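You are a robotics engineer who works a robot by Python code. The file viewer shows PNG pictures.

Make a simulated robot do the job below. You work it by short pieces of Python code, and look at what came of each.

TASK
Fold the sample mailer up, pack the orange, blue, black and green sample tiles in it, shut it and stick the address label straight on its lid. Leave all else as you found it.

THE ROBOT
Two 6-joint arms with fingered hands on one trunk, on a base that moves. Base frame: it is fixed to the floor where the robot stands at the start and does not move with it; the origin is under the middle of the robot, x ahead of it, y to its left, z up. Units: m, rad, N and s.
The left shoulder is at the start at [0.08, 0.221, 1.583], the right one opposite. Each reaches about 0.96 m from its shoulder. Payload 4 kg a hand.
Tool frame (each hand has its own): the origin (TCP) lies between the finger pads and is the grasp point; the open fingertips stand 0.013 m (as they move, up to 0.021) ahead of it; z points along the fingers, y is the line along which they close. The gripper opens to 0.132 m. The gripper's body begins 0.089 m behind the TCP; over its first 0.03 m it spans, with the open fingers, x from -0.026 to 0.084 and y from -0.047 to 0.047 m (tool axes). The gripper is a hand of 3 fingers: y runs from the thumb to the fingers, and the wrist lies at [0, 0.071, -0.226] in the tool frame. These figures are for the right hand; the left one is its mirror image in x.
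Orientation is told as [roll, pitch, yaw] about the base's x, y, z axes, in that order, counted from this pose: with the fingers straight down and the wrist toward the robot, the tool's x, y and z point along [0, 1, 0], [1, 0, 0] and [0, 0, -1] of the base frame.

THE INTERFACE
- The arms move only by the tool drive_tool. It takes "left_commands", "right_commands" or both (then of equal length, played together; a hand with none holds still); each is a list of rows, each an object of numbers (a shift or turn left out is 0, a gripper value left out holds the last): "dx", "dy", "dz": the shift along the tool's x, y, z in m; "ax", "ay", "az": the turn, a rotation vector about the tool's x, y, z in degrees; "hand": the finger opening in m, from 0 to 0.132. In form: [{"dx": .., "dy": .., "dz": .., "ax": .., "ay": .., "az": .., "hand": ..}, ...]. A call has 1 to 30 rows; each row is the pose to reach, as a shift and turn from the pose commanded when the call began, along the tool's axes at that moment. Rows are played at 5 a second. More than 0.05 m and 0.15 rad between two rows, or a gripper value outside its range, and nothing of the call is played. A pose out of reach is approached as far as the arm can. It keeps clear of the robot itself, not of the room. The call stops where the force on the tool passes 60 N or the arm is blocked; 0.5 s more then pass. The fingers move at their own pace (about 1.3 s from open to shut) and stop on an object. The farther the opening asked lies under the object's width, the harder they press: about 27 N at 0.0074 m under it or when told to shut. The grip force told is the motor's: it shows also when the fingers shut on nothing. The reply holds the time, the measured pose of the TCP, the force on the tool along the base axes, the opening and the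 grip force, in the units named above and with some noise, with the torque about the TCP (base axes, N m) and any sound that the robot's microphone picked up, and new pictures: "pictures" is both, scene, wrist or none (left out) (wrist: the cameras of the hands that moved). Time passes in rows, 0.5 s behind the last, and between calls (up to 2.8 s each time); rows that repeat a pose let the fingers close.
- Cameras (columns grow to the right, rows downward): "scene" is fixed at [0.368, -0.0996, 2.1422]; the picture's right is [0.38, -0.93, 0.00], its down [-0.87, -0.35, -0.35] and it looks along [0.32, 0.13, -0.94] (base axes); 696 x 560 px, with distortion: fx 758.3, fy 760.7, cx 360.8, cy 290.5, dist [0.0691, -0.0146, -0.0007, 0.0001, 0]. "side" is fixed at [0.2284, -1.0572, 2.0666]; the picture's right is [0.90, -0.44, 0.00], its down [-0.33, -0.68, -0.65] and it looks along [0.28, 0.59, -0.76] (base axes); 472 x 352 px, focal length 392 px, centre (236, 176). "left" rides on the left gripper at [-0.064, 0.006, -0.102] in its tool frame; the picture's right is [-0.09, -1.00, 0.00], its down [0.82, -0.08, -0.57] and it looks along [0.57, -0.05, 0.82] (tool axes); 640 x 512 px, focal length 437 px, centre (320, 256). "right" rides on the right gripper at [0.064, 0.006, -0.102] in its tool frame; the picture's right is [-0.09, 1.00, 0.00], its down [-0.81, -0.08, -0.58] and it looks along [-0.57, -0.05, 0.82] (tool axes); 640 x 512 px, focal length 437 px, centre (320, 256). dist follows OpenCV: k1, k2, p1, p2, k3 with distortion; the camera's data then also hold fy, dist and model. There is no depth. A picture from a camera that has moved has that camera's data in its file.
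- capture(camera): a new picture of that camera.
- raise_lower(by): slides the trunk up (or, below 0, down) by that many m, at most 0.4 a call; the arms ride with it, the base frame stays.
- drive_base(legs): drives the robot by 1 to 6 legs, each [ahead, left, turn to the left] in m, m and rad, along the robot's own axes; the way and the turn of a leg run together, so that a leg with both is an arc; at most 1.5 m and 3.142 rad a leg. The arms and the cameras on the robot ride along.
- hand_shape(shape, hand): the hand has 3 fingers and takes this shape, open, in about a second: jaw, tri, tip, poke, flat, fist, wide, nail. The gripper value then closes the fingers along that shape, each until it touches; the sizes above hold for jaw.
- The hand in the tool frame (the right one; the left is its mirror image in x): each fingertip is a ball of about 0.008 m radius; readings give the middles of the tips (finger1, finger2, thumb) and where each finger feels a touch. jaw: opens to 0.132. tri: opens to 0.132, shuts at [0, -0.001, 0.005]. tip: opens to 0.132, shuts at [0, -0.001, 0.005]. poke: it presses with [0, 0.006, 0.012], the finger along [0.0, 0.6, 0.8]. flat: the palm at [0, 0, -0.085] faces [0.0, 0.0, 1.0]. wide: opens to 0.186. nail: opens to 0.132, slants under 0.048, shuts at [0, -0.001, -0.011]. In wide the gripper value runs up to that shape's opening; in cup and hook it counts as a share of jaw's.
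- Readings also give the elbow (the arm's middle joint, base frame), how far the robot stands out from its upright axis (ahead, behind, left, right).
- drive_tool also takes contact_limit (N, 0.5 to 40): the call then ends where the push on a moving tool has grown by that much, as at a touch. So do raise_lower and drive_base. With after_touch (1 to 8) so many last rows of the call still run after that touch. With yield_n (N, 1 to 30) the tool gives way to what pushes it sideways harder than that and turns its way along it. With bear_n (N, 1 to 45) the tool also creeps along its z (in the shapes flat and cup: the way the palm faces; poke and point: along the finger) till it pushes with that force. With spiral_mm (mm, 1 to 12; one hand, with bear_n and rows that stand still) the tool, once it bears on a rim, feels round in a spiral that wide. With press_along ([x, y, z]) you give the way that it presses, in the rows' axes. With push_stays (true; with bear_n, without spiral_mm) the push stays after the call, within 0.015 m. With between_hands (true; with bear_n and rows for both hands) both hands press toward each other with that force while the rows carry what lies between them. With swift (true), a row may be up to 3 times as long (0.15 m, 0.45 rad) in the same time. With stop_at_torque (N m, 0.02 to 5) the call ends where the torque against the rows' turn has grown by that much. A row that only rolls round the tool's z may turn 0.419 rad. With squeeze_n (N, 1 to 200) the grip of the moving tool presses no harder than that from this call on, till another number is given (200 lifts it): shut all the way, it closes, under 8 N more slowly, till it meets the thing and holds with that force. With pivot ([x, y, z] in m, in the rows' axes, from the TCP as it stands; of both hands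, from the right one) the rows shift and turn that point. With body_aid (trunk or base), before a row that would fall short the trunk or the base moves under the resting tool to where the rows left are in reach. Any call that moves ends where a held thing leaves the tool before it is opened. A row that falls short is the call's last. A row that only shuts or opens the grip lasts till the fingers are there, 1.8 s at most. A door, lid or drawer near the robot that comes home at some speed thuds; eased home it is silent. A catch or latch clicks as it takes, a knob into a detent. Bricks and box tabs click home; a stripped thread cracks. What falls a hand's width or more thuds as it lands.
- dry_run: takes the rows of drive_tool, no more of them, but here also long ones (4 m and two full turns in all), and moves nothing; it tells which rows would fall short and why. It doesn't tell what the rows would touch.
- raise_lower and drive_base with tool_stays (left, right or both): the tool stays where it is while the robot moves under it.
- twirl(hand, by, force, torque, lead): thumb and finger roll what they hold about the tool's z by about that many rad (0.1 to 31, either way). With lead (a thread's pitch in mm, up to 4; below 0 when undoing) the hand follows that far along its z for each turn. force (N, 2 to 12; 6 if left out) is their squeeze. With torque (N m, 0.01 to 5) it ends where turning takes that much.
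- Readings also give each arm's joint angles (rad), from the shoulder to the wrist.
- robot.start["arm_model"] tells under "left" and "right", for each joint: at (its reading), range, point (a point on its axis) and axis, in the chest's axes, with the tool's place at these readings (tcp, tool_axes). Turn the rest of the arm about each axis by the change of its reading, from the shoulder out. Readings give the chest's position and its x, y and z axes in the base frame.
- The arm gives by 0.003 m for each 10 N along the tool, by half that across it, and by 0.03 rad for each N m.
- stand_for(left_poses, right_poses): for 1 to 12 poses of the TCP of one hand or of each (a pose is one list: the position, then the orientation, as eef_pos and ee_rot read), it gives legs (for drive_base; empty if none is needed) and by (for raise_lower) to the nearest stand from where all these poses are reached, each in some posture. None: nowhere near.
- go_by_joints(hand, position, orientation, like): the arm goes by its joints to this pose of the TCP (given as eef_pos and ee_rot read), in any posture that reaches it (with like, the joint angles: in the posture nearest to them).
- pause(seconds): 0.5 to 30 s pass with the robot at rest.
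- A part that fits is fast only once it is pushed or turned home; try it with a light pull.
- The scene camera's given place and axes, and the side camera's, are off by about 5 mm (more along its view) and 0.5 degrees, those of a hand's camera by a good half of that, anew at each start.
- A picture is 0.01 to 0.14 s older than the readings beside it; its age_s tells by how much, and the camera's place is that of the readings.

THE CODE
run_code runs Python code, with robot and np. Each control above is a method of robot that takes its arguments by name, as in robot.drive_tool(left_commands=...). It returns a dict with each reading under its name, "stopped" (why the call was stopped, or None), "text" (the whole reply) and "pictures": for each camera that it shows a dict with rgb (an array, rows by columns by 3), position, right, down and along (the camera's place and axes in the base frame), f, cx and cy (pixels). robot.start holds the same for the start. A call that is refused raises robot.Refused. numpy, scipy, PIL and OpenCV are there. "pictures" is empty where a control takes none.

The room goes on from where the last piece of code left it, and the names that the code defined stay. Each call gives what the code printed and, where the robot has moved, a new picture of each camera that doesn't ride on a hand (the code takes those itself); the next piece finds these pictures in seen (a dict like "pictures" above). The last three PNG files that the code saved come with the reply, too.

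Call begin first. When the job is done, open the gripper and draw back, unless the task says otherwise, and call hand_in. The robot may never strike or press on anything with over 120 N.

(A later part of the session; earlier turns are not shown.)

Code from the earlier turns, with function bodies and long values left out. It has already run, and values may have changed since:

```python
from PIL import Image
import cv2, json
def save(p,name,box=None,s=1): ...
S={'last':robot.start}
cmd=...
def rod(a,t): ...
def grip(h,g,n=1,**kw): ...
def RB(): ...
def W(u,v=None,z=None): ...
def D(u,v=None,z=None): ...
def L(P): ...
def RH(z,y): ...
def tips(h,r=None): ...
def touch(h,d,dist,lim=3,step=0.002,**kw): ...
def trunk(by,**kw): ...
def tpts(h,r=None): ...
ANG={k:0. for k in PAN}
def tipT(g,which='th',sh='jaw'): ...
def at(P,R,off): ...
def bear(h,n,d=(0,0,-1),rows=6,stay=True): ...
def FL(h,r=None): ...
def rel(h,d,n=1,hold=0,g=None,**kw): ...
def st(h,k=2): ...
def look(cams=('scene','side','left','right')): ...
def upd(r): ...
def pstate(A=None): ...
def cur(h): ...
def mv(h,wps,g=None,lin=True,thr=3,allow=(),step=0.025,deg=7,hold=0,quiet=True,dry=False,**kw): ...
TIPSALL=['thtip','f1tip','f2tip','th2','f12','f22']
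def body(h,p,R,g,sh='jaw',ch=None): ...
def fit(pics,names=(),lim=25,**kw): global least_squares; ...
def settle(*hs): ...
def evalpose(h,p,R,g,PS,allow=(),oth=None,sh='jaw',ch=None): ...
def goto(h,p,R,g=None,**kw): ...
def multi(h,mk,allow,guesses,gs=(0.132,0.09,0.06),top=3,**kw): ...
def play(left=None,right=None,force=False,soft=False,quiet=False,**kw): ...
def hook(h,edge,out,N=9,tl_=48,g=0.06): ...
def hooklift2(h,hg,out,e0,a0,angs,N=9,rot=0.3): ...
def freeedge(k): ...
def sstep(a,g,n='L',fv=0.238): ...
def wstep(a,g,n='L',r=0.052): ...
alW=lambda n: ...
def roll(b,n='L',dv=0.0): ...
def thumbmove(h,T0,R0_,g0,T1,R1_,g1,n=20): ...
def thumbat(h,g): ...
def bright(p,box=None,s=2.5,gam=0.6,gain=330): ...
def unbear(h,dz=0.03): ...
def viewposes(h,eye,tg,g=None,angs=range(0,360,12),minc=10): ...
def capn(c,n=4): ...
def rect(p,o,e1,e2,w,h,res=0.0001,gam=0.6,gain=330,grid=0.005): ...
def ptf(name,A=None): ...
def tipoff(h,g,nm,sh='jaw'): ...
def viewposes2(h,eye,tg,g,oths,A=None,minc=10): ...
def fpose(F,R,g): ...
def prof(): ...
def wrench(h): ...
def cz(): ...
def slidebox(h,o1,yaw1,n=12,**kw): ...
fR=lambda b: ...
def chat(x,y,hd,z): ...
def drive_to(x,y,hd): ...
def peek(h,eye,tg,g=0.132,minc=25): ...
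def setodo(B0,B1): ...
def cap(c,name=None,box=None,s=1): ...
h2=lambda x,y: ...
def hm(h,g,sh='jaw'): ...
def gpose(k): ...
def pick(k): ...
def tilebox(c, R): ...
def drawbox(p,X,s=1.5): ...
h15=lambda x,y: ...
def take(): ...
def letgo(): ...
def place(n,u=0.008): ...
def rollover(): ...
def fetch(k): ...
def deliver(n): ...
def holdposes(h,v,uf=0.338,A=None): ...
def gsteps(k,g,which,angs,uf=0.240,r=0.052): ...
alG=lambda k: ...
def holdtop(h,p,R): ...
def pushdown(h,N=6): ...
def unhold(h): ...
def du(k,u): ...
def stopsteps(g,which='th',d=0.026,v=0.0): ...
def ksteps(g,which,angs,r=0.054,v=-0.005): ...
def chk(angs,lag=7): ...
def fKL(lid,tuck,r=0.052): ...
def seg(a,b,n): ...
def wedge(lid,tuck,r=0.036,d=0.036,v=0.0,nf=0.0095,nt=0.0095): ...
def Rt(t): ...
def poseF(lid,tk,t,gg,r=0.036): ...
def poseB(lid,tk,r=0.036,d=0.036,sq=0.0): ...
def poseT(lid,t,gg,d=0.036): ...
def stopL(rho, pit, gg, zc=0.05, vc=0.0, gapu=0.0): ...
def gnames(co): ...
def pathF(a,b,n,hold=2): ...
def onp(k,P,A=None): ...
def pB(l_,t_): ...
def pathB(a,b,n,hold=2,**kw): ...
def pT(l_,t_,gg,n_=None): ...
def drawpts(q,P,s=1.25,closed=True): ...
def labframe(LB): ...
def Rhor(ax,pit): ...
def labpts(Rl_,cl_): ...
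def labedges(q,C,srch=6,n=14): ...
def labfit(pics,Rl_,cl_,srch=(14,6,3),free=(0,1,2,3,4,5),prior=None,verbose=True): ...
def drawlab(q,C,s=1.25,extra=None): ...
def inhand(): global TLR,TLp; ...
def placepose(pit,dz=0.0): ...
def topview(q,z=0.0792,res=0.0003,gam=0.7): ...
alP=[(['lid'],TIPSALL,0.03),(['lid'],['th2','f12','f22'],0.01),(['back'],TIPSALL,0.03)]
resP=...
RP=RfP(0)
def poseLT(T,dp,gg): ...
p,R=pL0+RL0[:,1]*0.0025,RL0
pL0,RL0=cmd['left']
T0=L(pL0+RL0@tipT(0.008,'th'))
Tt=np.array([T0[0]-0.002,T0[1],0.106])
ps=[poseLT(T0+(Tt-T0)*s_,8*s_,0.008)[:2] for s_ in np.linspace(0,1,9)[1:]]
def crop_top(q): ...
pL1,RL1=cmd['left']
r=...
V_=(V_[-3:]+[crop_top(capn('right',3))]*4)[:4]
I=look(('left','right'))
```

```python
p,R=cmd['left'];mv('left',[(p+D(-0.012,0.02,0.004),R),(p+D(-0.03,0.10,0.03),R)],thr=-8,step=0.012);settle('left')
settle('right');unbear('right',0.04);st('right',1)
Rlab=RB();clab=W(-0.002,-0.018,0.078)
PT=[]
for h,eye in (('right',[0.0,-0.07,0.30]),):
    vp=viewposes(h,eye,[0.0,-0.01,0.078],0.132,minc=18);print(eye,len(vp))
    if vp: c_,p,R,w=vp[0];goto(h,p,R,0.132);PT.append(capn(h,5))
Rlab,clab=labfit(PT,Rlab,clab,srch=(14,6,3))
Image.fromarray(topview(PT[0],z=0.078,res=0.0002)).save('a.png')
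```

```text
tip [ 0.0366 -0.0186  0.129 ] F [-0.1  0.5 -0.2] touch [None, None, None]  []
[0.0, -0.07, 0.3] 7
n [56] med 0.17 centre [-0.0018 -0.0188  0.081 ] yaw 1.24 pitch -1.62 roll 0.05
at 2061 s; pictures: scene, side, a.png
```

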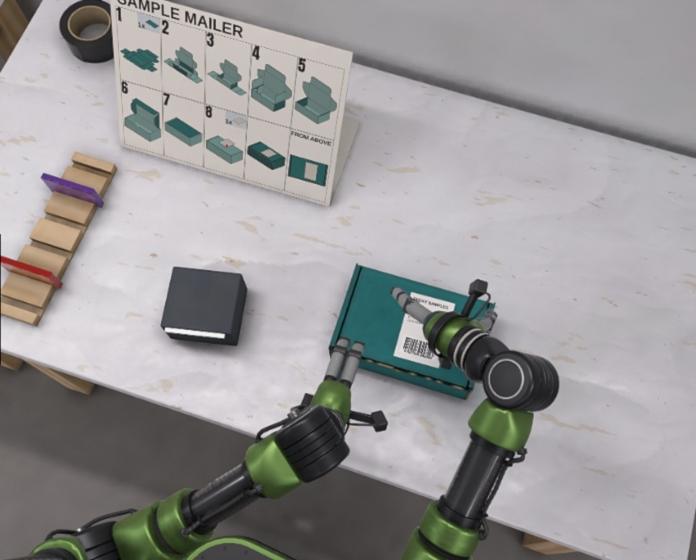

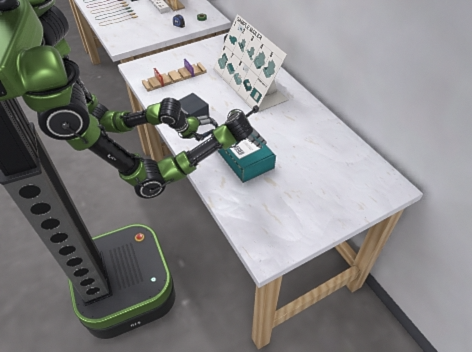

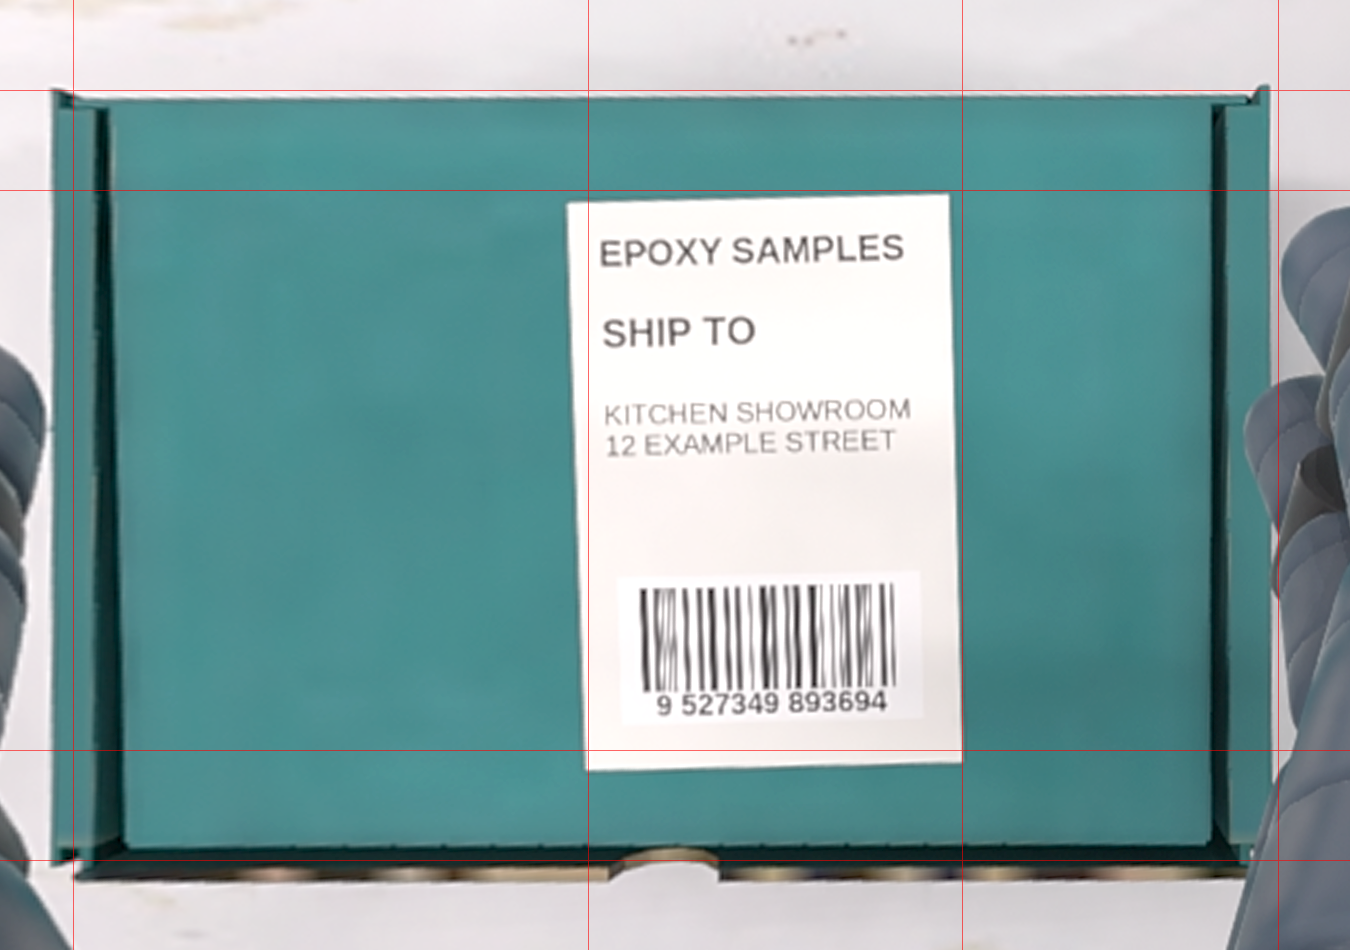

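```python
ANG['front']=86.5
p,R=cmd['left'];goto('left',W(-0.14,0.22,0.24),rod(D(0,1,0),np.radians(15))@R,0.09)
cL=L(clab);cL[2]=0.078;print(cL)
pts_=[np.array([cL[0]+a_,cL[1]+b_,0.078]) for a_,b_ in ((0,0),(0.034,0),(-0.034,0),(-0.034,0.026),(0,0.026),(0.034,0.026),(0.034,-0.026),(0,-0.026),(-0.034,-0.026))]
resP=multi('right',lambda gg:[(P_,np.array([0,0,0.014]),gg,dict(ANG)) for P_ in pts_[1:]],alP+[(['front'],TIPSALL,0.01)],[[RH([0.0,0.1,-1],[0,-1,0])]],gs=(0.0,),top=1,want=0.008,extra=lambda R,s,t:[max(0,0.993+R[2,2])*200,(R[:,0]@[0,0,1])*30])
RP=resP[0][2](0)
goto('right',at(pts_[0]+[0,0,0.045],RP,[0,0,0.014]),RP)
grip('right',0.0,6,soft=True,quiet=True);settle('right')
def presslab(P_,N=12):
    p=at(P_,RP,[0,0,0.014]);mv('right',[(p+[0,0,0.012],RP)],allow=alP,thr=0,step=0.015,hold=1)
    touch('right',[0,0,-1],0.022,lim=2.5,quiet=True);r=play(right=[cmd['right']]*10,quiet=True,bear_n=N,press_along=[float(t) for t in RP.T@[0,0,-1]]);print(P_[:2].round(3),tips('right')[:2].round(3).tolist(),FL('right'))
    settle('right');mv('right',[(cmd['right'][0]+[0,0,0.016],RP)],allow=alP,thr=-20,step=0.006,soft=True);settle('right')
presslab(pts_[0])
save(capn('right',2),'a.png',None,1.3)
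```

```text
Traceback (most recent call last):
  File "code258", line 3, in <module>
    p,R=cmd['left'];goto('left',W(-0.14,0.22,0.24),rod(D(0,1,0),np.radians(15))@R,0.09)
                    ~~~~^^^^^^^^^^^^^^^^^^^^^^^^^^^^^^^^^^^^^^^^^^^^^^^^^^^^^^^^^^^^^^^
  File "code65", line 67, in goto
    play(**{h:rrt(h,p,R,**kw)},quiet=True)
              ~~~^^^^^^^^^^^^
  File "code65", line 21, in rrt
    if c1<0.001 or e1[3].min()<0.02: raise Exception('goal bad %s %s'%(e1[1],e1[3].round(2)))
                                     ^^^^^^^^^^^^^^^^^^^^^^^^^^^^^^^^^^^^^^^^^^^^^^^^^^^^^^^^
Exception: goal bad (128.8, 'ob0', 'thtip') [ 1.51  1.24  0.57  0.2   2.74 -0.32  2.6 ]
at 2062 s; pictures: scene, side
```

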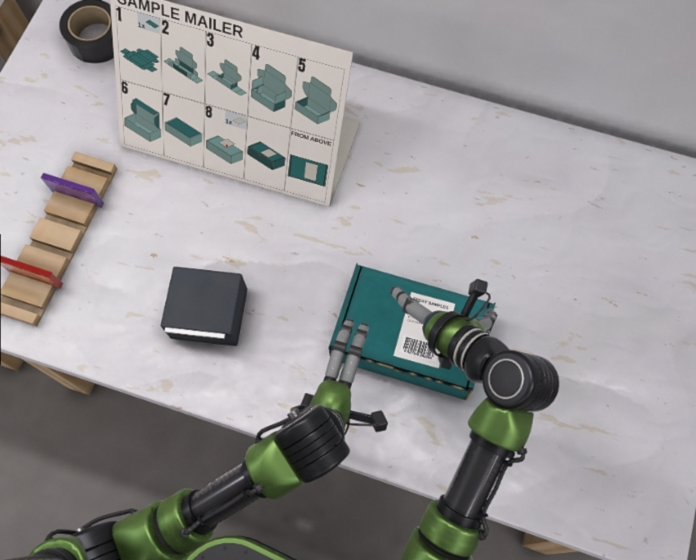

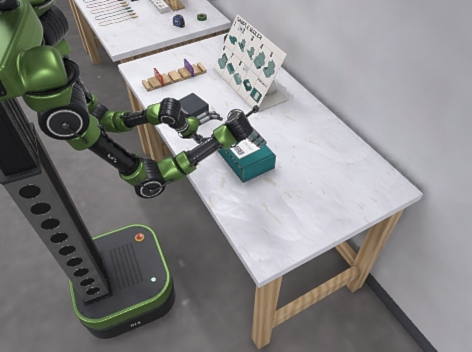

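```python
p,R=cmd['left'];Rk_=rod(D(0,1,0),np.radians(-14))@R;print(evalpose('left',W(-0.13,0.22,0.22),Rk_,0.09,pstate())[1::2])
goto('left',W(-0.13,0.22,0.22),Rk_)
cL=L(clab);cL[2]=0.078;print(cL)
pts_=[np.array([cL[0]+a_,cL[1]+b_,0.078]) for a_,b_ in ((0,0),(0.034,0),(-0.034,0),(-0.034,0.026),(0,0.026),(0.034,0.026),(0.034,-0.026),(0,-0.026),(-0.034,-0.026))]
resP=multi('right',lambda gg:[(P_,np.array([0,0,0.014]),gg,dict(ANG)) for P_ in pts_[1:]],alP+[(['front'],TIPSALL,0.01)],[[RH([0.0,0.1,-1],[0,-1,0])]],gs=(0.0,),top=1,want=0.008,extra=lambda R,s,t:[max(0,0.993+R[2,2])*200,(R[:,0]@[0,0,1])*30])
RP=resP[0][2](0)
def presslab(P_,N=12):
    p=at(P_,RP,[0,0,0.014]);mv('right',[(p+[0,0,0.012],RP)],allow=alP,thr=0,step=0.015,hold=1)
    touch('right',[0,0,-1],0.022,lim=2.5,quiet=True);r=play(right=[cmd['right']]*10,quiet=True,bear_n=N,press_along=[float(t) for t in RP.T@[0,0,-1]]);print(P_[:2].round(3),tips('right')[:2].round(3).tolist(),FL('right'))
    settle('right');mv('right',[(cmd['right'][0]+[0,0,0.016],RP)],allow=alP,thr=-20,step=0.006,soft=True);settle('right')
if resP[0][0]<3:
    grip('right',0.0,6,soft=True,quiet=True);settle('right')
    goto('right',at(pts_[0]+[0,0,0.045],RP,[0,0,0.014]),RP)
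    presslab(pts_[0])
    save(capn('right',2),'a.png',None,1.3)
```

```text
((101.0, 'ob0', 'th2'), array([1.3815, 0.8937, 0.4415, 0.211 , 2.4884, 0.4623, 2.4751]))
[-0.0018 -0.0188  0.078 ]
cost 0.00 g 0.000 worst (18.7, 'tuck', 'f2tip', 1) joint (0.2, 5) [(array([ 0. ,  0.1, -1. ]), array([-0. , -1. , -0.1])), (array([ 0. ,  0.1, -1. ]), array([-0. , -1. , -0.1]))]
[-0.002 -0.019] [[0.011, -0.02, 0.087], [-0.013, -0.023, 0.086]] [-2.3 -1.8 10.6]
at 2084 s; pictures: scene, side, a.png
```

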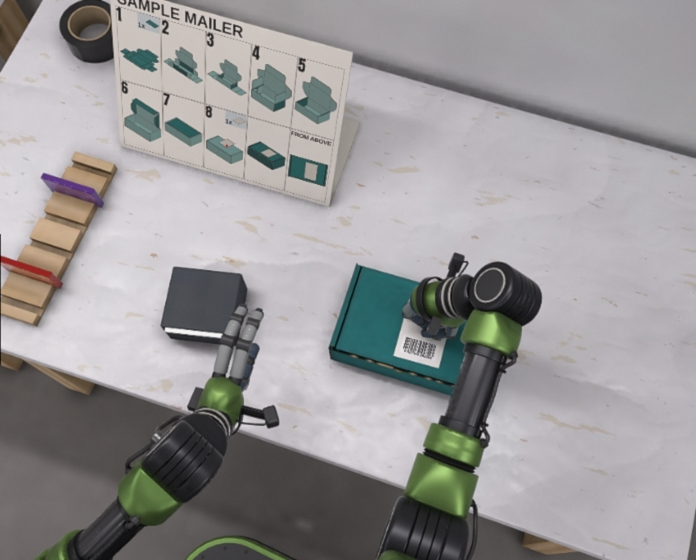

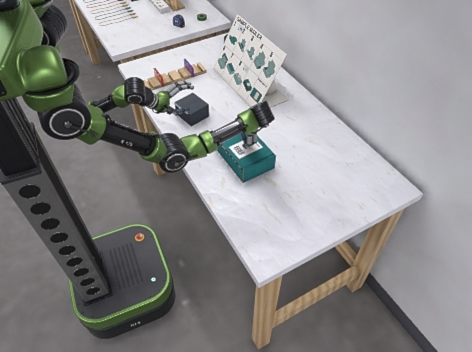

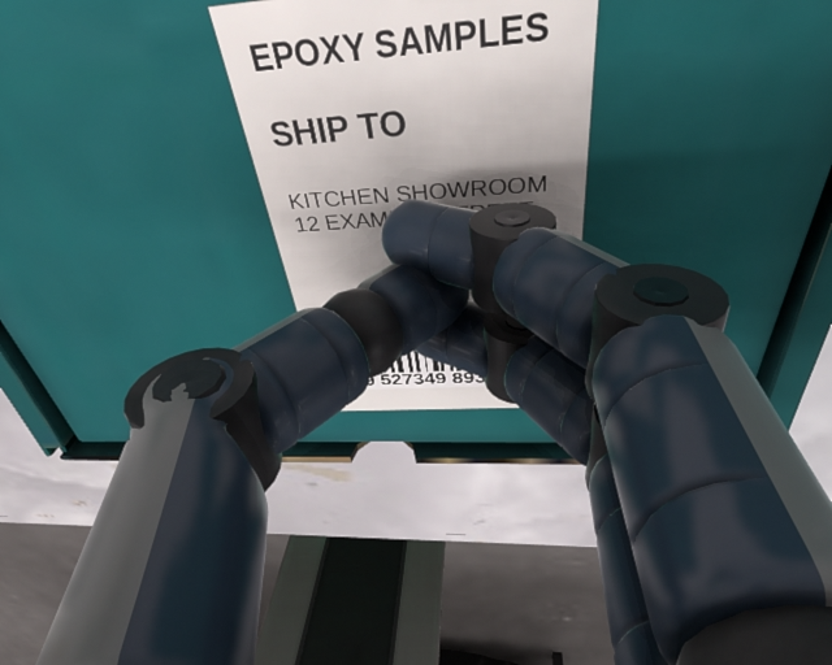

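```python
for P_ in pts_[1:]: presslab(P_,13)
mv('right',[(cmd['right'][0]+[0,0,0.035],RP)],allow=alP,thr=0);settle('right')
vp=viewposes('right',[0.0,-0.07,0.30],[0.0,-0.01,0.078],0.132,minc=18);c_,p,R,w=vp[0];goto('right',p,R,0.132);PT2=capn('right',5)
Rlab,clab=labfit([PT2],Rlab,clab,srch=(14,6,3))
Image.fromarray(topview(PT2,z=0.078,res=0.0002)).save('a.png')
```

```text
[ 0.032 -0.019] [[0.046, -0.018, 0.089], [0.021, -0.022, 0.088]] [-2.3 -1.7 11.8]
[-0.036 -0.019] [[-0.026, -0.02, 0.087], [-0.049, -0.023, 0.085]] [-2.4 -1.2 11.7]
[-0.036  0.007] [[-0.023, 0.005, 0.085], [-0.046, 0.002, 0.085]] [-2.4 -2.4 11.7]
[-0.002  0.007] [[0.014, 0.008, 0.088], [-0.01, 0.005, 0.088]] [-1.3 -1.2 11.6]
[0.032 0.007] [[0.045, 0.008, 0.088], [0.021, 0.005, 0.087]] [-2.1 -1.6 11.6]
[ 0.032 -0.045] [[0.045, -0.046, 0.088], [0.02, -0.048, 0.087]] [-2.8 -1.2 11.7]
[-0.002 -0.045] [[0.01, -0.045, 0.088], [-0.014, -0.047, 0.086]] [-1.  -1.1 12. ]
[-0.036 -0.045] [[-0.022, -0.044, 0.086], [-0.046, -0.046, 0.085]] [-1.5 -1.6 12. ]
n [56] med 0.16 centre [-0.0006 -0.0182  0.0804] yaw 1.34 pitch -1.61 roll -0.14
at 2151 s; pictures: scene, side, a.png
```

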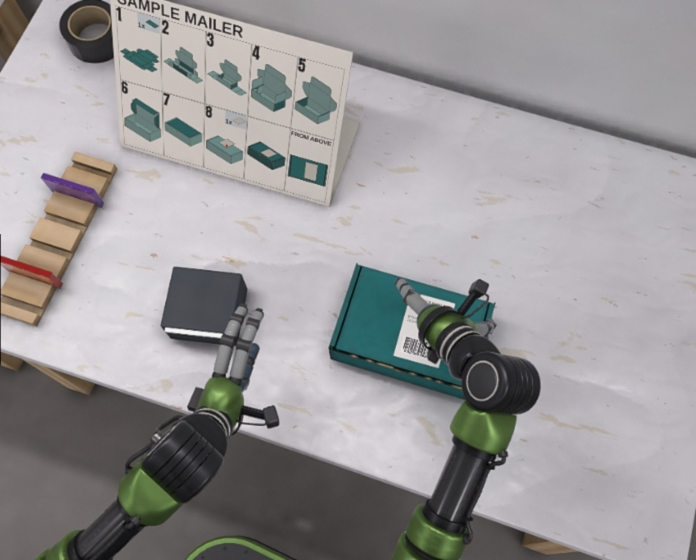

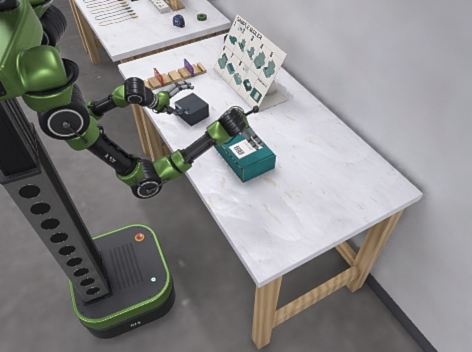

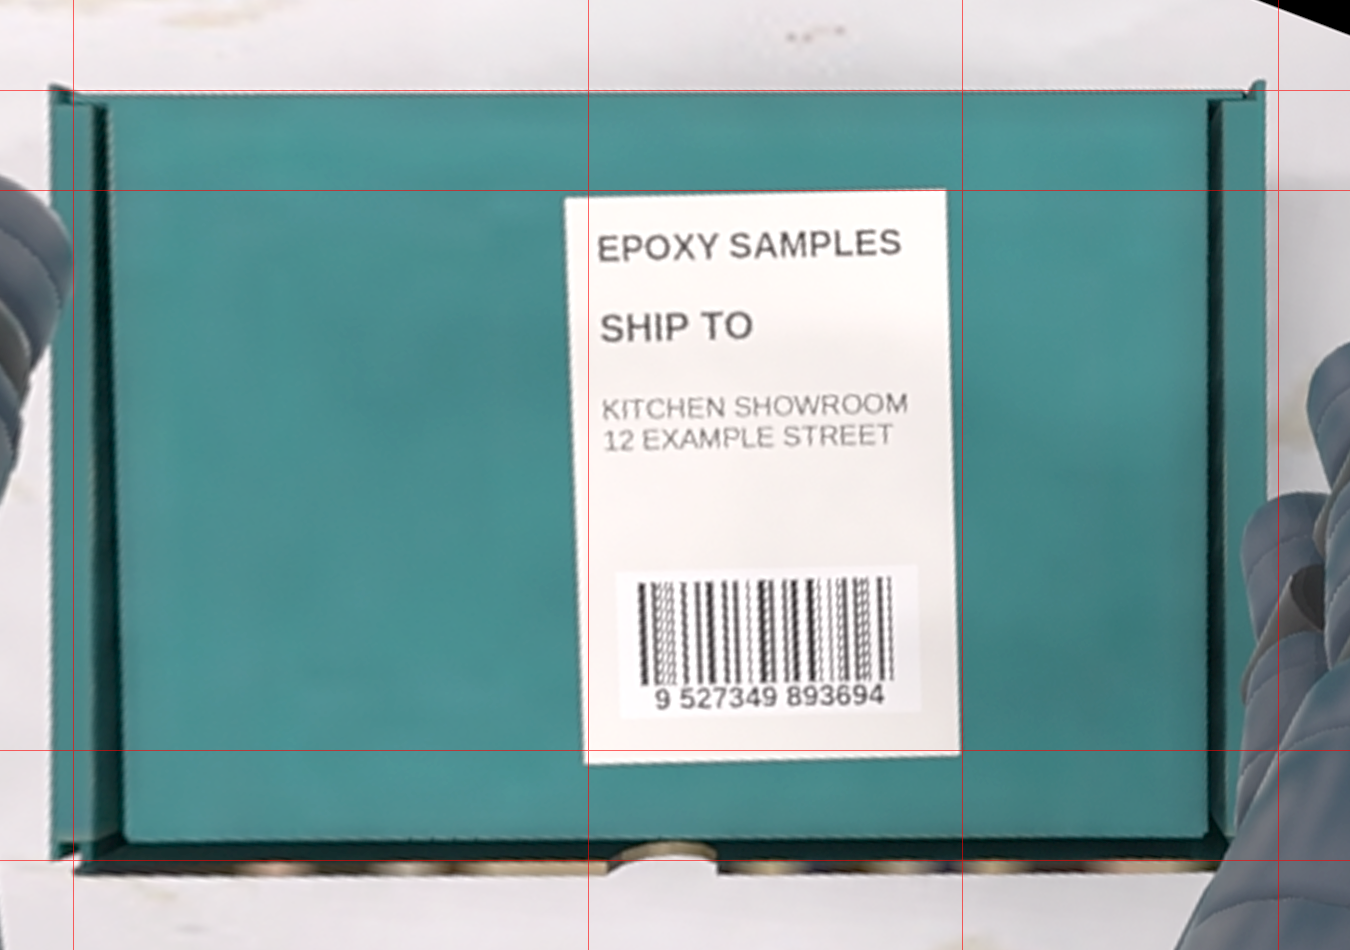

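```python
gQ=0.11
RQ=rod(D(1,0,0),np.radians(6))@RH([0,0,-1],[0,-1,0])
PQ=np.array([cL[0]-0.028,cL[1]-0.005,0.078+0.009])
pQ=at(PQ,RQ,tipT(gQ,'f'));print(L(pQ+RQ@tipT(gQ,'th')).round(3),evalpose('right',pQ,RQ,gQ,pstate(),alP+[(['front','tuck'],TIPSALL,0.01)],body('left',*cur('left'))[:2])[1::2])
goto('right',pQ+[0,0,0.04],RQ,gQ)
mv('right',[(pQ+[0,0,0.008],RQ)],allow=alP,thr=0,step=0.012,hold=1)
touch('right',[0,0,-1],0.02,lim=1.5,quiet=True);bear('right',3.0,rows=6,stay=False);st('right',0);settle('right')
qa=capn('right',3);sa=capn('scene',4)
for i in range(4):
    rel('right',[0,0.0012,0],1,2,soft=True);st('right',0)
qb=capn('right',3);sb=capn('scene',4)
Image.fromarray(np.hstack([topview(qa,z=0.078),topview(qb,z=0.078)])).save('a.png')
```

```text
[-0.03   0.102  0.101] ((16.3, 'inL', 'thtip'), array([1.7086, 1.6107, 1.4128, 1.1463, 2.0489, 0.2975, 1.235 ]))
  right L [-0.0292  0.0377  0.0981] F [-0.3 -0.1  2.7] gap 0.1101 g 0.1 q [-0.16  0.54  1.28  0.8  -1.71  1.78]
  tip [-0.0171 -0.0258  0.0864] F [-0.3 -0.1  2.7] touch [[-0.0131, -0.0288, 0.0789], None, None]  []
  tip [-0.0178 -0.0258  0.088 ] F [-0.2 -0.7  3.4] touch [[-0.0133, -0.0287, 0.0785], None, None]  []
  tip [-0.0163 -0.0248  0.0854] F [ 0.4 -0.8  3.7] touch [[-0.0122, -0.0297, 0.078], None, None]  []
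  tip [-0.0176 -0.0212  0.0867] F [-0.2 -0.9  2.6] touch [[-0.014, -0.0248, 0.0784], None, None]  []
  tip [-0.0177 -0.0196  0.0884] F [ 0.  -0.4  3.7] touch [[-0.0128, -0.0224, 0.0793], None, None]  []
at 2164 s; pictures: scene, side, a.png
```

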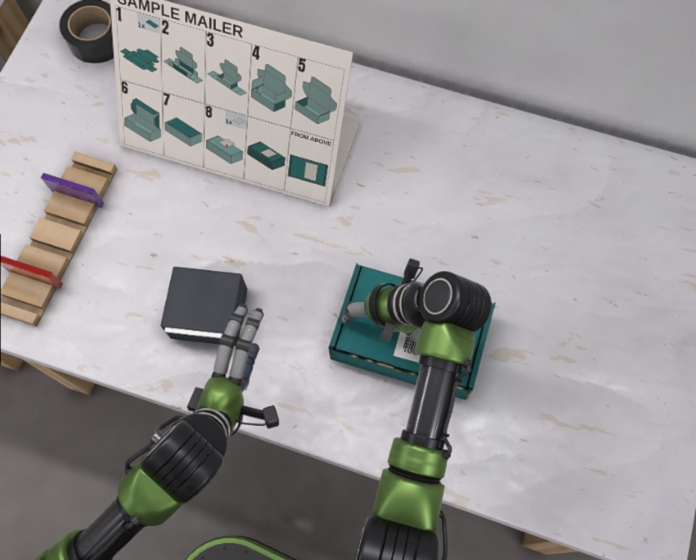

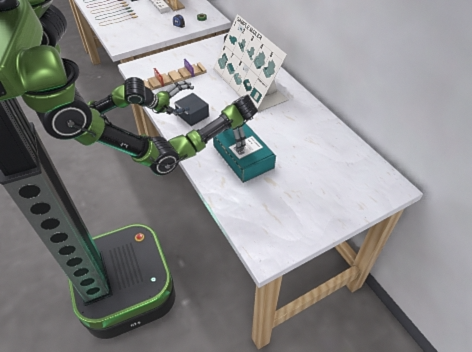

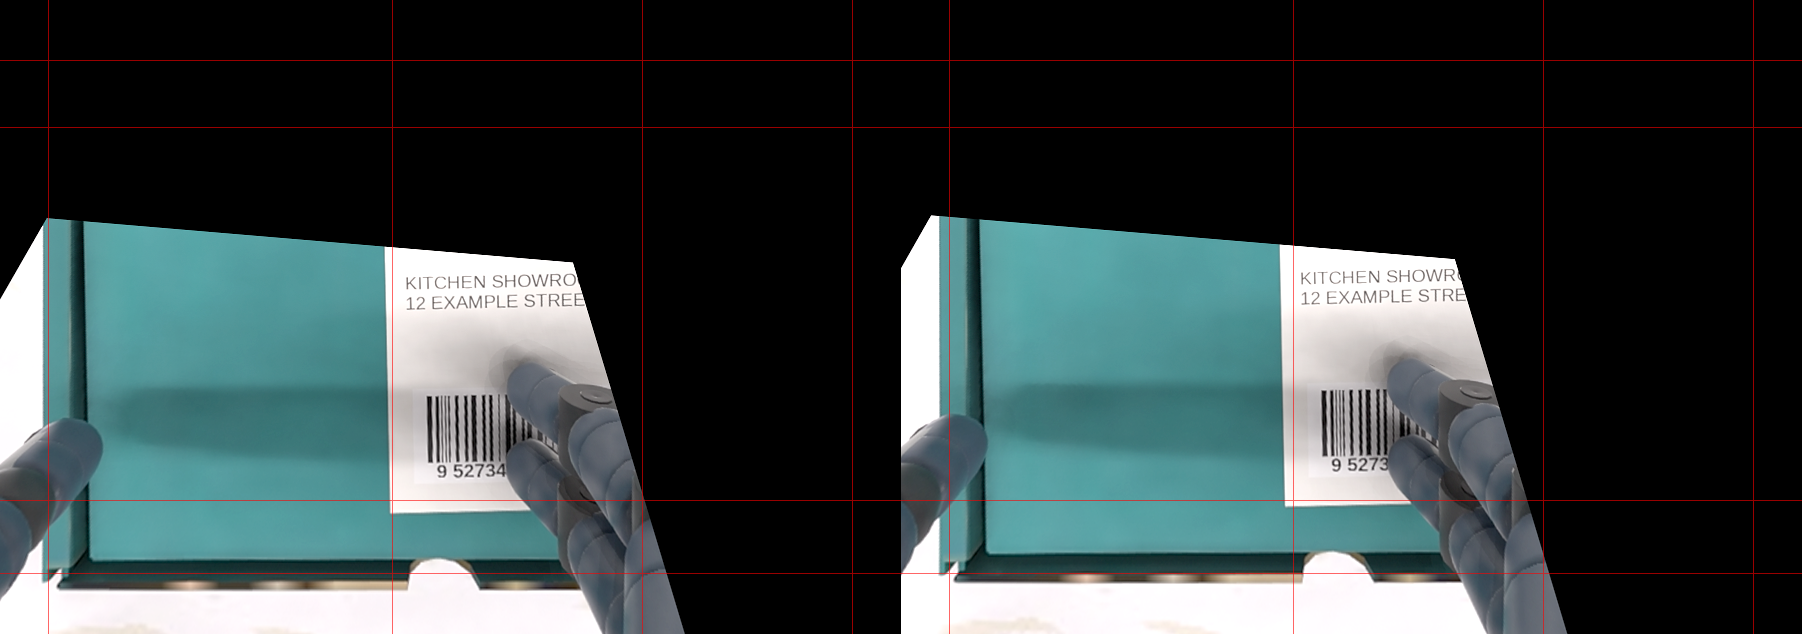

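```python
settle('right');mv('right',[(cmd['right'][0]+[0,0,0.04],cmd['right'][1])],allow=alP,thr=-20,step=0.008,soft=True);settle('right')
gQ=0.10
RQ=rod([0,0,1],np.radians(-6))@Rt(33)
PQ=np.array([cL[0]-0.036,cL[1],0.0775+0.009]);pQ=at(PQ,RQ,tipT(gQ,'th'))
print(L(pQ+RQ@tipT(gQ,'f')).round(3),evalpose('right',pQ,RQ,gQ,pstate(),alP+[(['front','tuck'],['thtip'],0.01)],body('left',*cur('left'))[:2])[1::2])
goto('right',pQ+[0,0,0.045],RQ,gQ)
mv('right',[(pQ+[0,0,0.008],RQ)],allow=alP,thr=0,step=0.012,hold=1)
touch('right',[0,0,-1],0.02,lim=1.5,quiet=True);bear('right',3.0,rows=6,stay=False);st('right');settle('right')
qa=capn('right',3)
for i in range(4):
    rel('right',[0,0.0012,0],1,2,soft=True);st('right')
qb=capn('right',3)
Image.fromarray(np.hstack([topview(qa,z=0.078),topview(qb,z=0.078)])).save('a.png')
```

```text
[-0.135 -0.009  0.022] ((13.9, 'table', 'f1tip'), array([1.5027, 1.0392, 0.3733, 0.7305, 2.2118, 1.4429, 0.5383]))
  right L [-0.09   -0.0157  0.0546] F [ 0.1 -0.1  2.3] gap 0.0994 g 0.0 q [-0.37 -0.12  1.84 -0.66 -0.56 -2.45]
  tip [-0.038  -0.0206  0.084 ] F [ 0.1 -0.1  2.3] touch [None, None, [-0.0377, -0.0213, 0.0765]]  []
  tip [-0.0389 -0.0196  0.0861] F [ 0.9 -0.7  3.2] touch [None, None, [-0.0385, -0.0209, 0.0785]]  []
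  tip [-0.0393 -0.0187  0.0852] F [ 0.3 -1.3  3.7] touch [None, None, [-0.0391, -0.0203, 0.0777]]  []
  tip [-0.0387 -0.0183  0.0852] F [ 0.1 -1.3  3.1] touch [None, None, [-0.0389, -0.0194, 0.078]]  []
  tip [-0.039  -0.0165  0.0869] F [ 0.3 -1.2  2.6] touch [None, None, [-0.0385, -0.017, 0.0787]]  []
at 2191 s; pictures: scene, side, a.png
```

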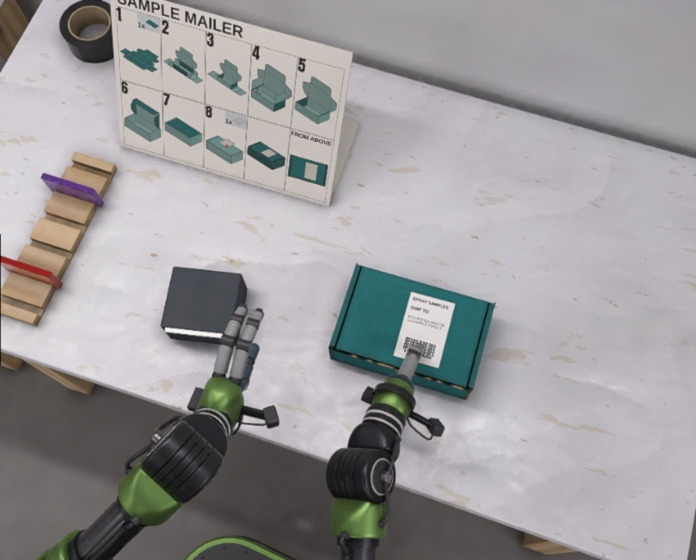

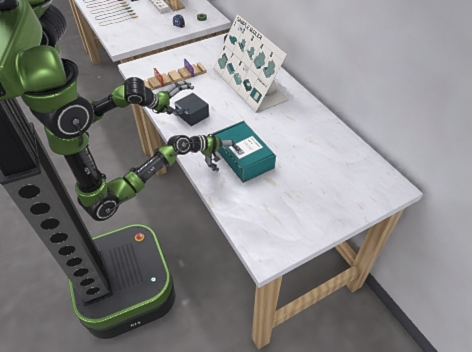

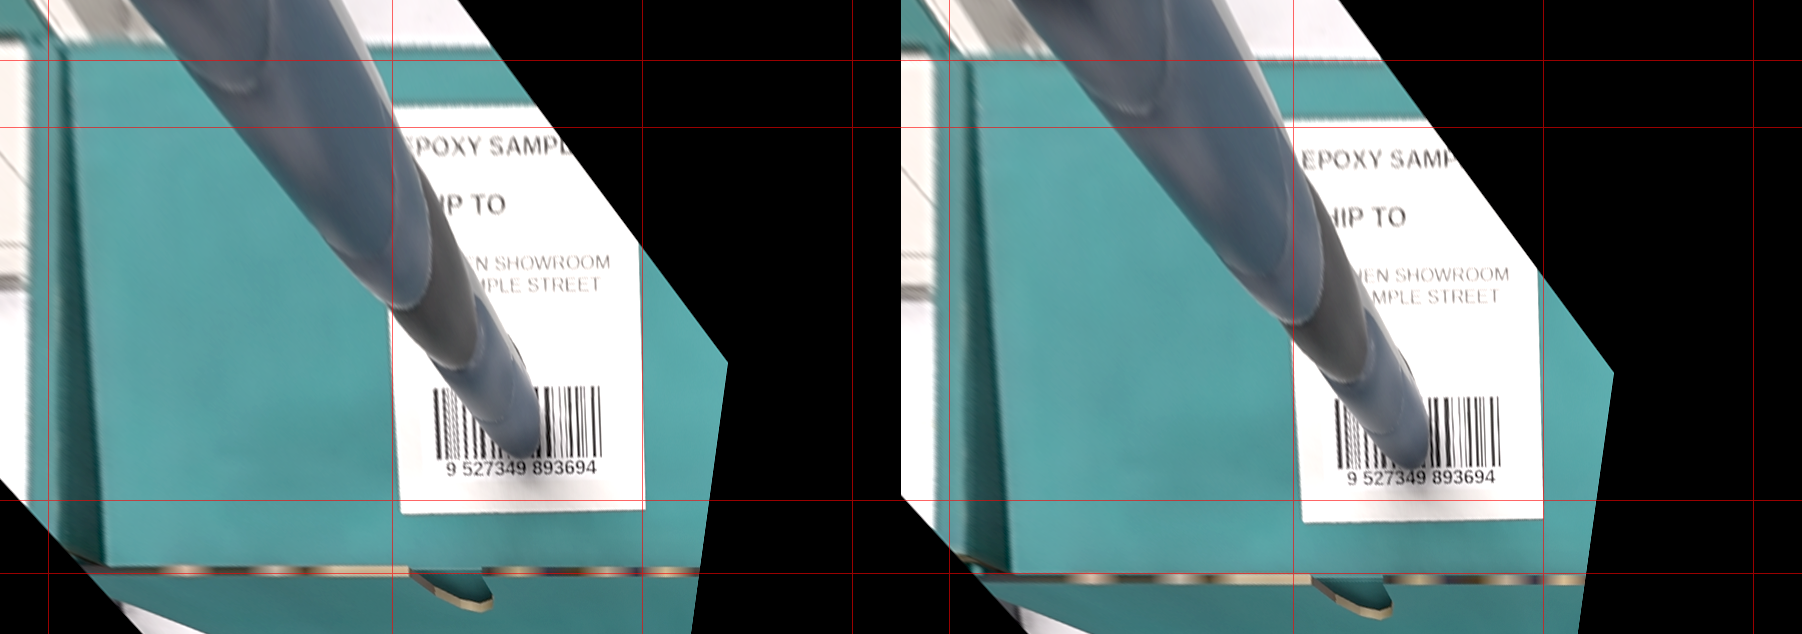

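```python
settle('right');mv('right',[(cmd['right'][0]+D(-0.01,0,0.05),cmd['right'][1])],allow=alP,thr=-20,step=0.008,soft=True);settle('right')
goto('right',at(pts_[0]+[0,0,0.06],RP,[0,0,0.014]),RP)
grip('right',0.0,6,soft=True,quiet=True);settle('right')
presslab(pts_[0],20)
dn=[float(t) for t in RP.T@[0,0,-1]]
for dv,sg in ((0.0,1),(0.026,-1),(-0.026,1)):
    P0_=np.array([cL[0]-sg*0.038,cL[1]+dv,0.078]);p=at(P0_,RP,[0,0,0.014])
    mv('right',[(p+[0,0,0.012],RP)],allow=alP,thr=0,step=0.015,hold=1);touch('right',[0,0,-1],0.022,lim=2.5,quiet=True)
    p=cmd['right'][0];ps=[(p,RP)]*4+[(p+D(sg*0.076*s_,0,0),RP) for s_ in np.linspace(0,1,20)[1:]];ps+=[ps[-1]]*2
    r=play(right=ps,quiet=True,soft=True,bear_n=8,press_along=dn);print(dv,tips('right')[:2].round(3).tolist(),FL('right'))
    settle('right');mv('right',[(cmd['right'][0]+[0,0,0.016],RP)],allow=alP,thr=-20,step=0.006,soft=True);settle('right')
mv('right',[(cmd['right'][0]+[0,0,0.035],RP)],allow=alP,thr=0);settle('right')
vp=viewposes('right',[0.0,-0.07,0.30],[0.0,-0.01,0.078],0.132,minc=18);c_,p,R,w=vp[0];goto('right',p,R,0.132);PT3=capn('right',5)
Rlab,clab=labfit([PT3],Rlab,clab,srch=(14,6,3))
Image.fromarray(topview(PT3,z=0.078,res=0.0002)).save('a.png')
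```

```text
[-0.002 -0.019] [[0.011, -0.021, 0.087], [-0.013, -0.02, 0.086]] [-3.7 -2.1 16.9]
0.0 [[0.049, -0.019, 0.088], [0.024, -0.019, 0.087]] [-3.5  0.1  7.7]
0.026 [[-0.024, 0.008, 0.086], [-0.049, 0.007, 0.085]] [ 2.2 -0.   6.8]
-0.026 [[0.05, -0.045, 0.089], [0.025, -0.046, 0.089]] [-3.8  0.3  7.7]
n [56] med 0.09 centre [-0.0009 -0.0183  0.0802] yaw 1.29 pitch -1.49 roll -0.07
at 2261 s; pictures: scene, side, a.png
```

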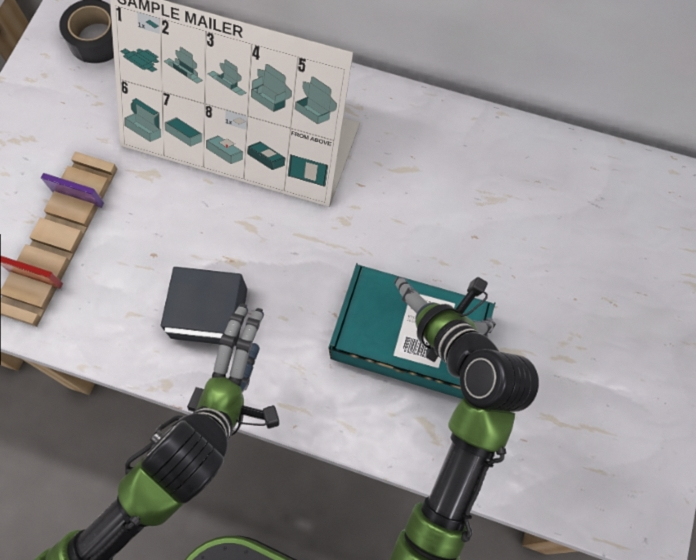

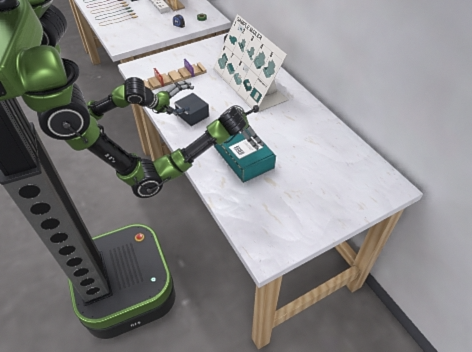

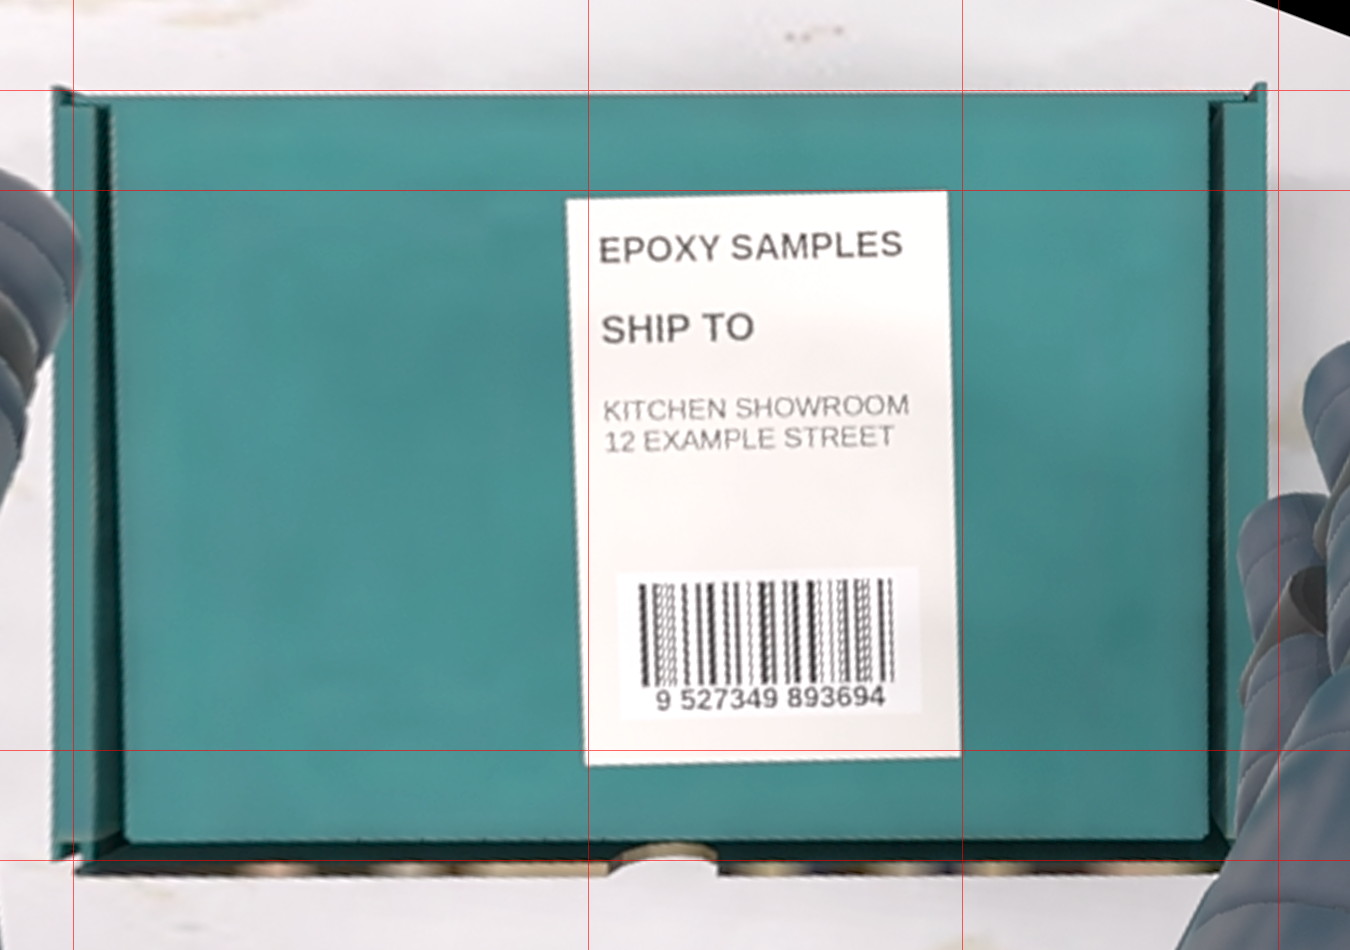

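```python
PV=[]
for h,eyes,tg in (('right',([-0.06,-0.33,0.13],[-0.06,-0.32,0.17],[-0.04,-0.30,0.2]),[-0.02,-0.1,0.05]),('right',([-0.27,-0.08,0.16],[-0.25,-0.10,0.2],[-0.22,-0.12,0.22]),[-0.05,-0.0,0.05]),('left',([-0.10,0.26,0.19],[-0.14,0.24,0.21],[-0.12,0.22,0.24]),[-0.02,0.08,0.05])):
    for eye in eyes:
        vp=viewposes(h,eye,tg,0.132,minc=22)
        if vp: print(h,eye,len(vp));c_,p,R,w=vp[0];goto(h,p,R,0.132);PV.append(capn(h,4));break
ims_=[bright(q,None,1.25,0.7,300) for q in PV];ims_+=[ims_[0]*0]*(4-len(ims_))
Image.fromarray(np.vstack([np.hstack(ims_[:2]),np.hstack(ims_[2:4])])).save('a.png')
fit(PV,['front','back','sideL','sideR'],lim=8,search=(0.004,0.003))
```

```text
right [-0.06, -0.33, 0.13] 5
right [-0.27, -0.08, 0.16] 24
left [-0.1, 0.26, 0.19] 15
fit n [138, 106, 203] med 0.49 o [ 0.7535 -0.0244] yaw 6.44 {'front': (87.7, np.int64(38)), 'back': (86.6, np.int64(84)), 'sideL': (87.3, np.int64(61)), 'sideR': (84.9, np.int64(43))}
at 2282 s; pictures: scene, side, a.png
```

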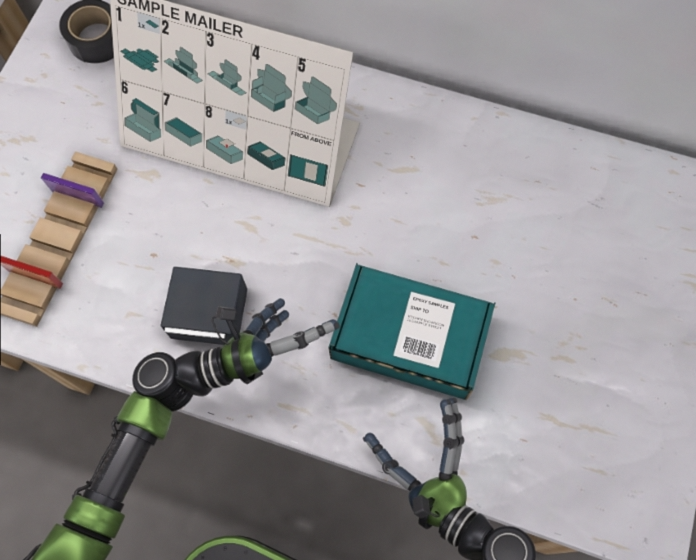

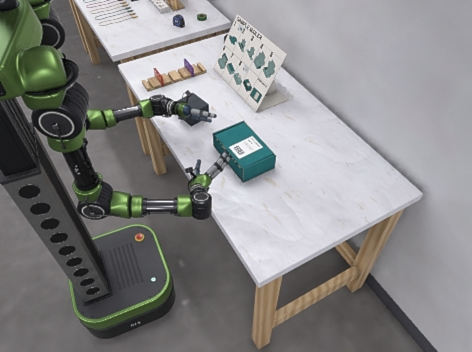

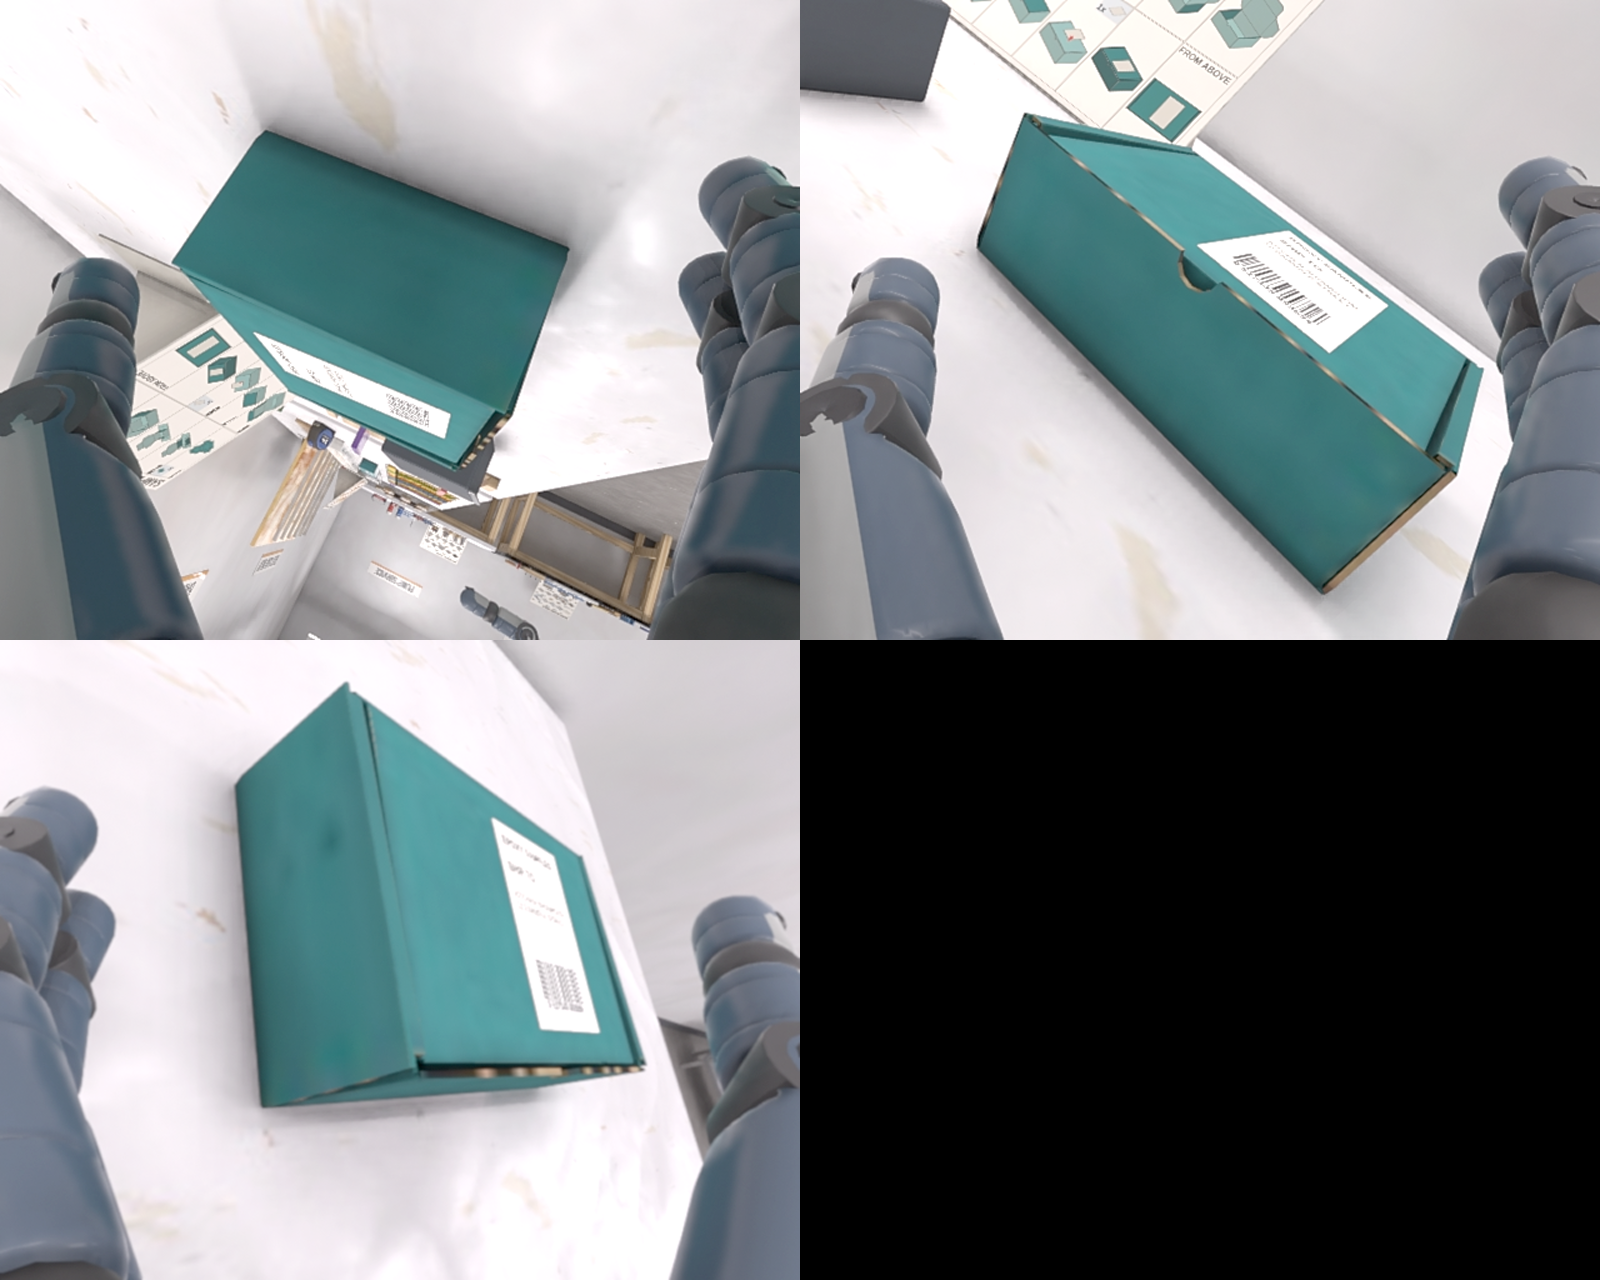

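```python
for h in ('left','right'):
    p,R=cmd[h];print(h,[evalpose(h,p+[0,0,dz],R,0.132,pstate(),ch=chat(*S['last']['robot x, y, heading'],S['last']['chest position'][2]+dz))[1] for dz in (0,0.03,0.07,0.12)])
trunk(0.12)
x_,y_,h_=S['last']['robot x, y, heading'];drive_to(x_-0.16,y_,h_)
upd(robot.pause(seconds=15))
print({k_:S['last'][k_] for k_ in ('left_eef_pos','right_eef_pos','left_finger_gap','right_finger_gap','left_mean force','right_mean force')})
a_=robot.start['pictures']['scene']['rgb'];b_=capn('scene',4)['rgb']
Image.fromarray(cv2.resize(np.hstack([a_,b_]),None,fx=1.3,fy=1.3,interpolation=cv2.INTER_CUBIC)).save('a.png')
a_=robot.start['pictures']['side']['rgb'];b_=capn('side',4)['rgb']
Image.fromarray(cv2.resize(np.hstack([a_,b_]),None,fx=1.9,fy=1.9,interpolation=cv2.INTER_CUBIC)).save('b.png')
```

```text
left [(34.6, 'ob0', 'f11'), (45.5, 'ob0', 'f12'), (70.6, 'ob0', 'f22'), (109.7, 'ob0', 'f22')]
right [(62.3, 'table', 'th2'), (92.3, 'table', 'th2'), (124.9, 'front', 'thtip'), (154.2, 'front', 'thtip')]
[0.0944, 0.0516, 1.5502] None
[-0.0685, 0.0522, -0.01] None [-0.0631, 0.0523, 1.5503]
{'left_eef_pos': [0.5225, 0.1384, 1.1033], 'right_eef_pos': [0.4351, -0.0805, 1.0929], 'left_finger_gap': 0.1308, 'right_finger_gap': 0.1315, 'left_mean force': [0.07, 0.02, -0.07], 'right_mean force': [0.02, -0.01, 0.05]}
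at 2302 s; pictures: scene, side, a.png, b.png
```

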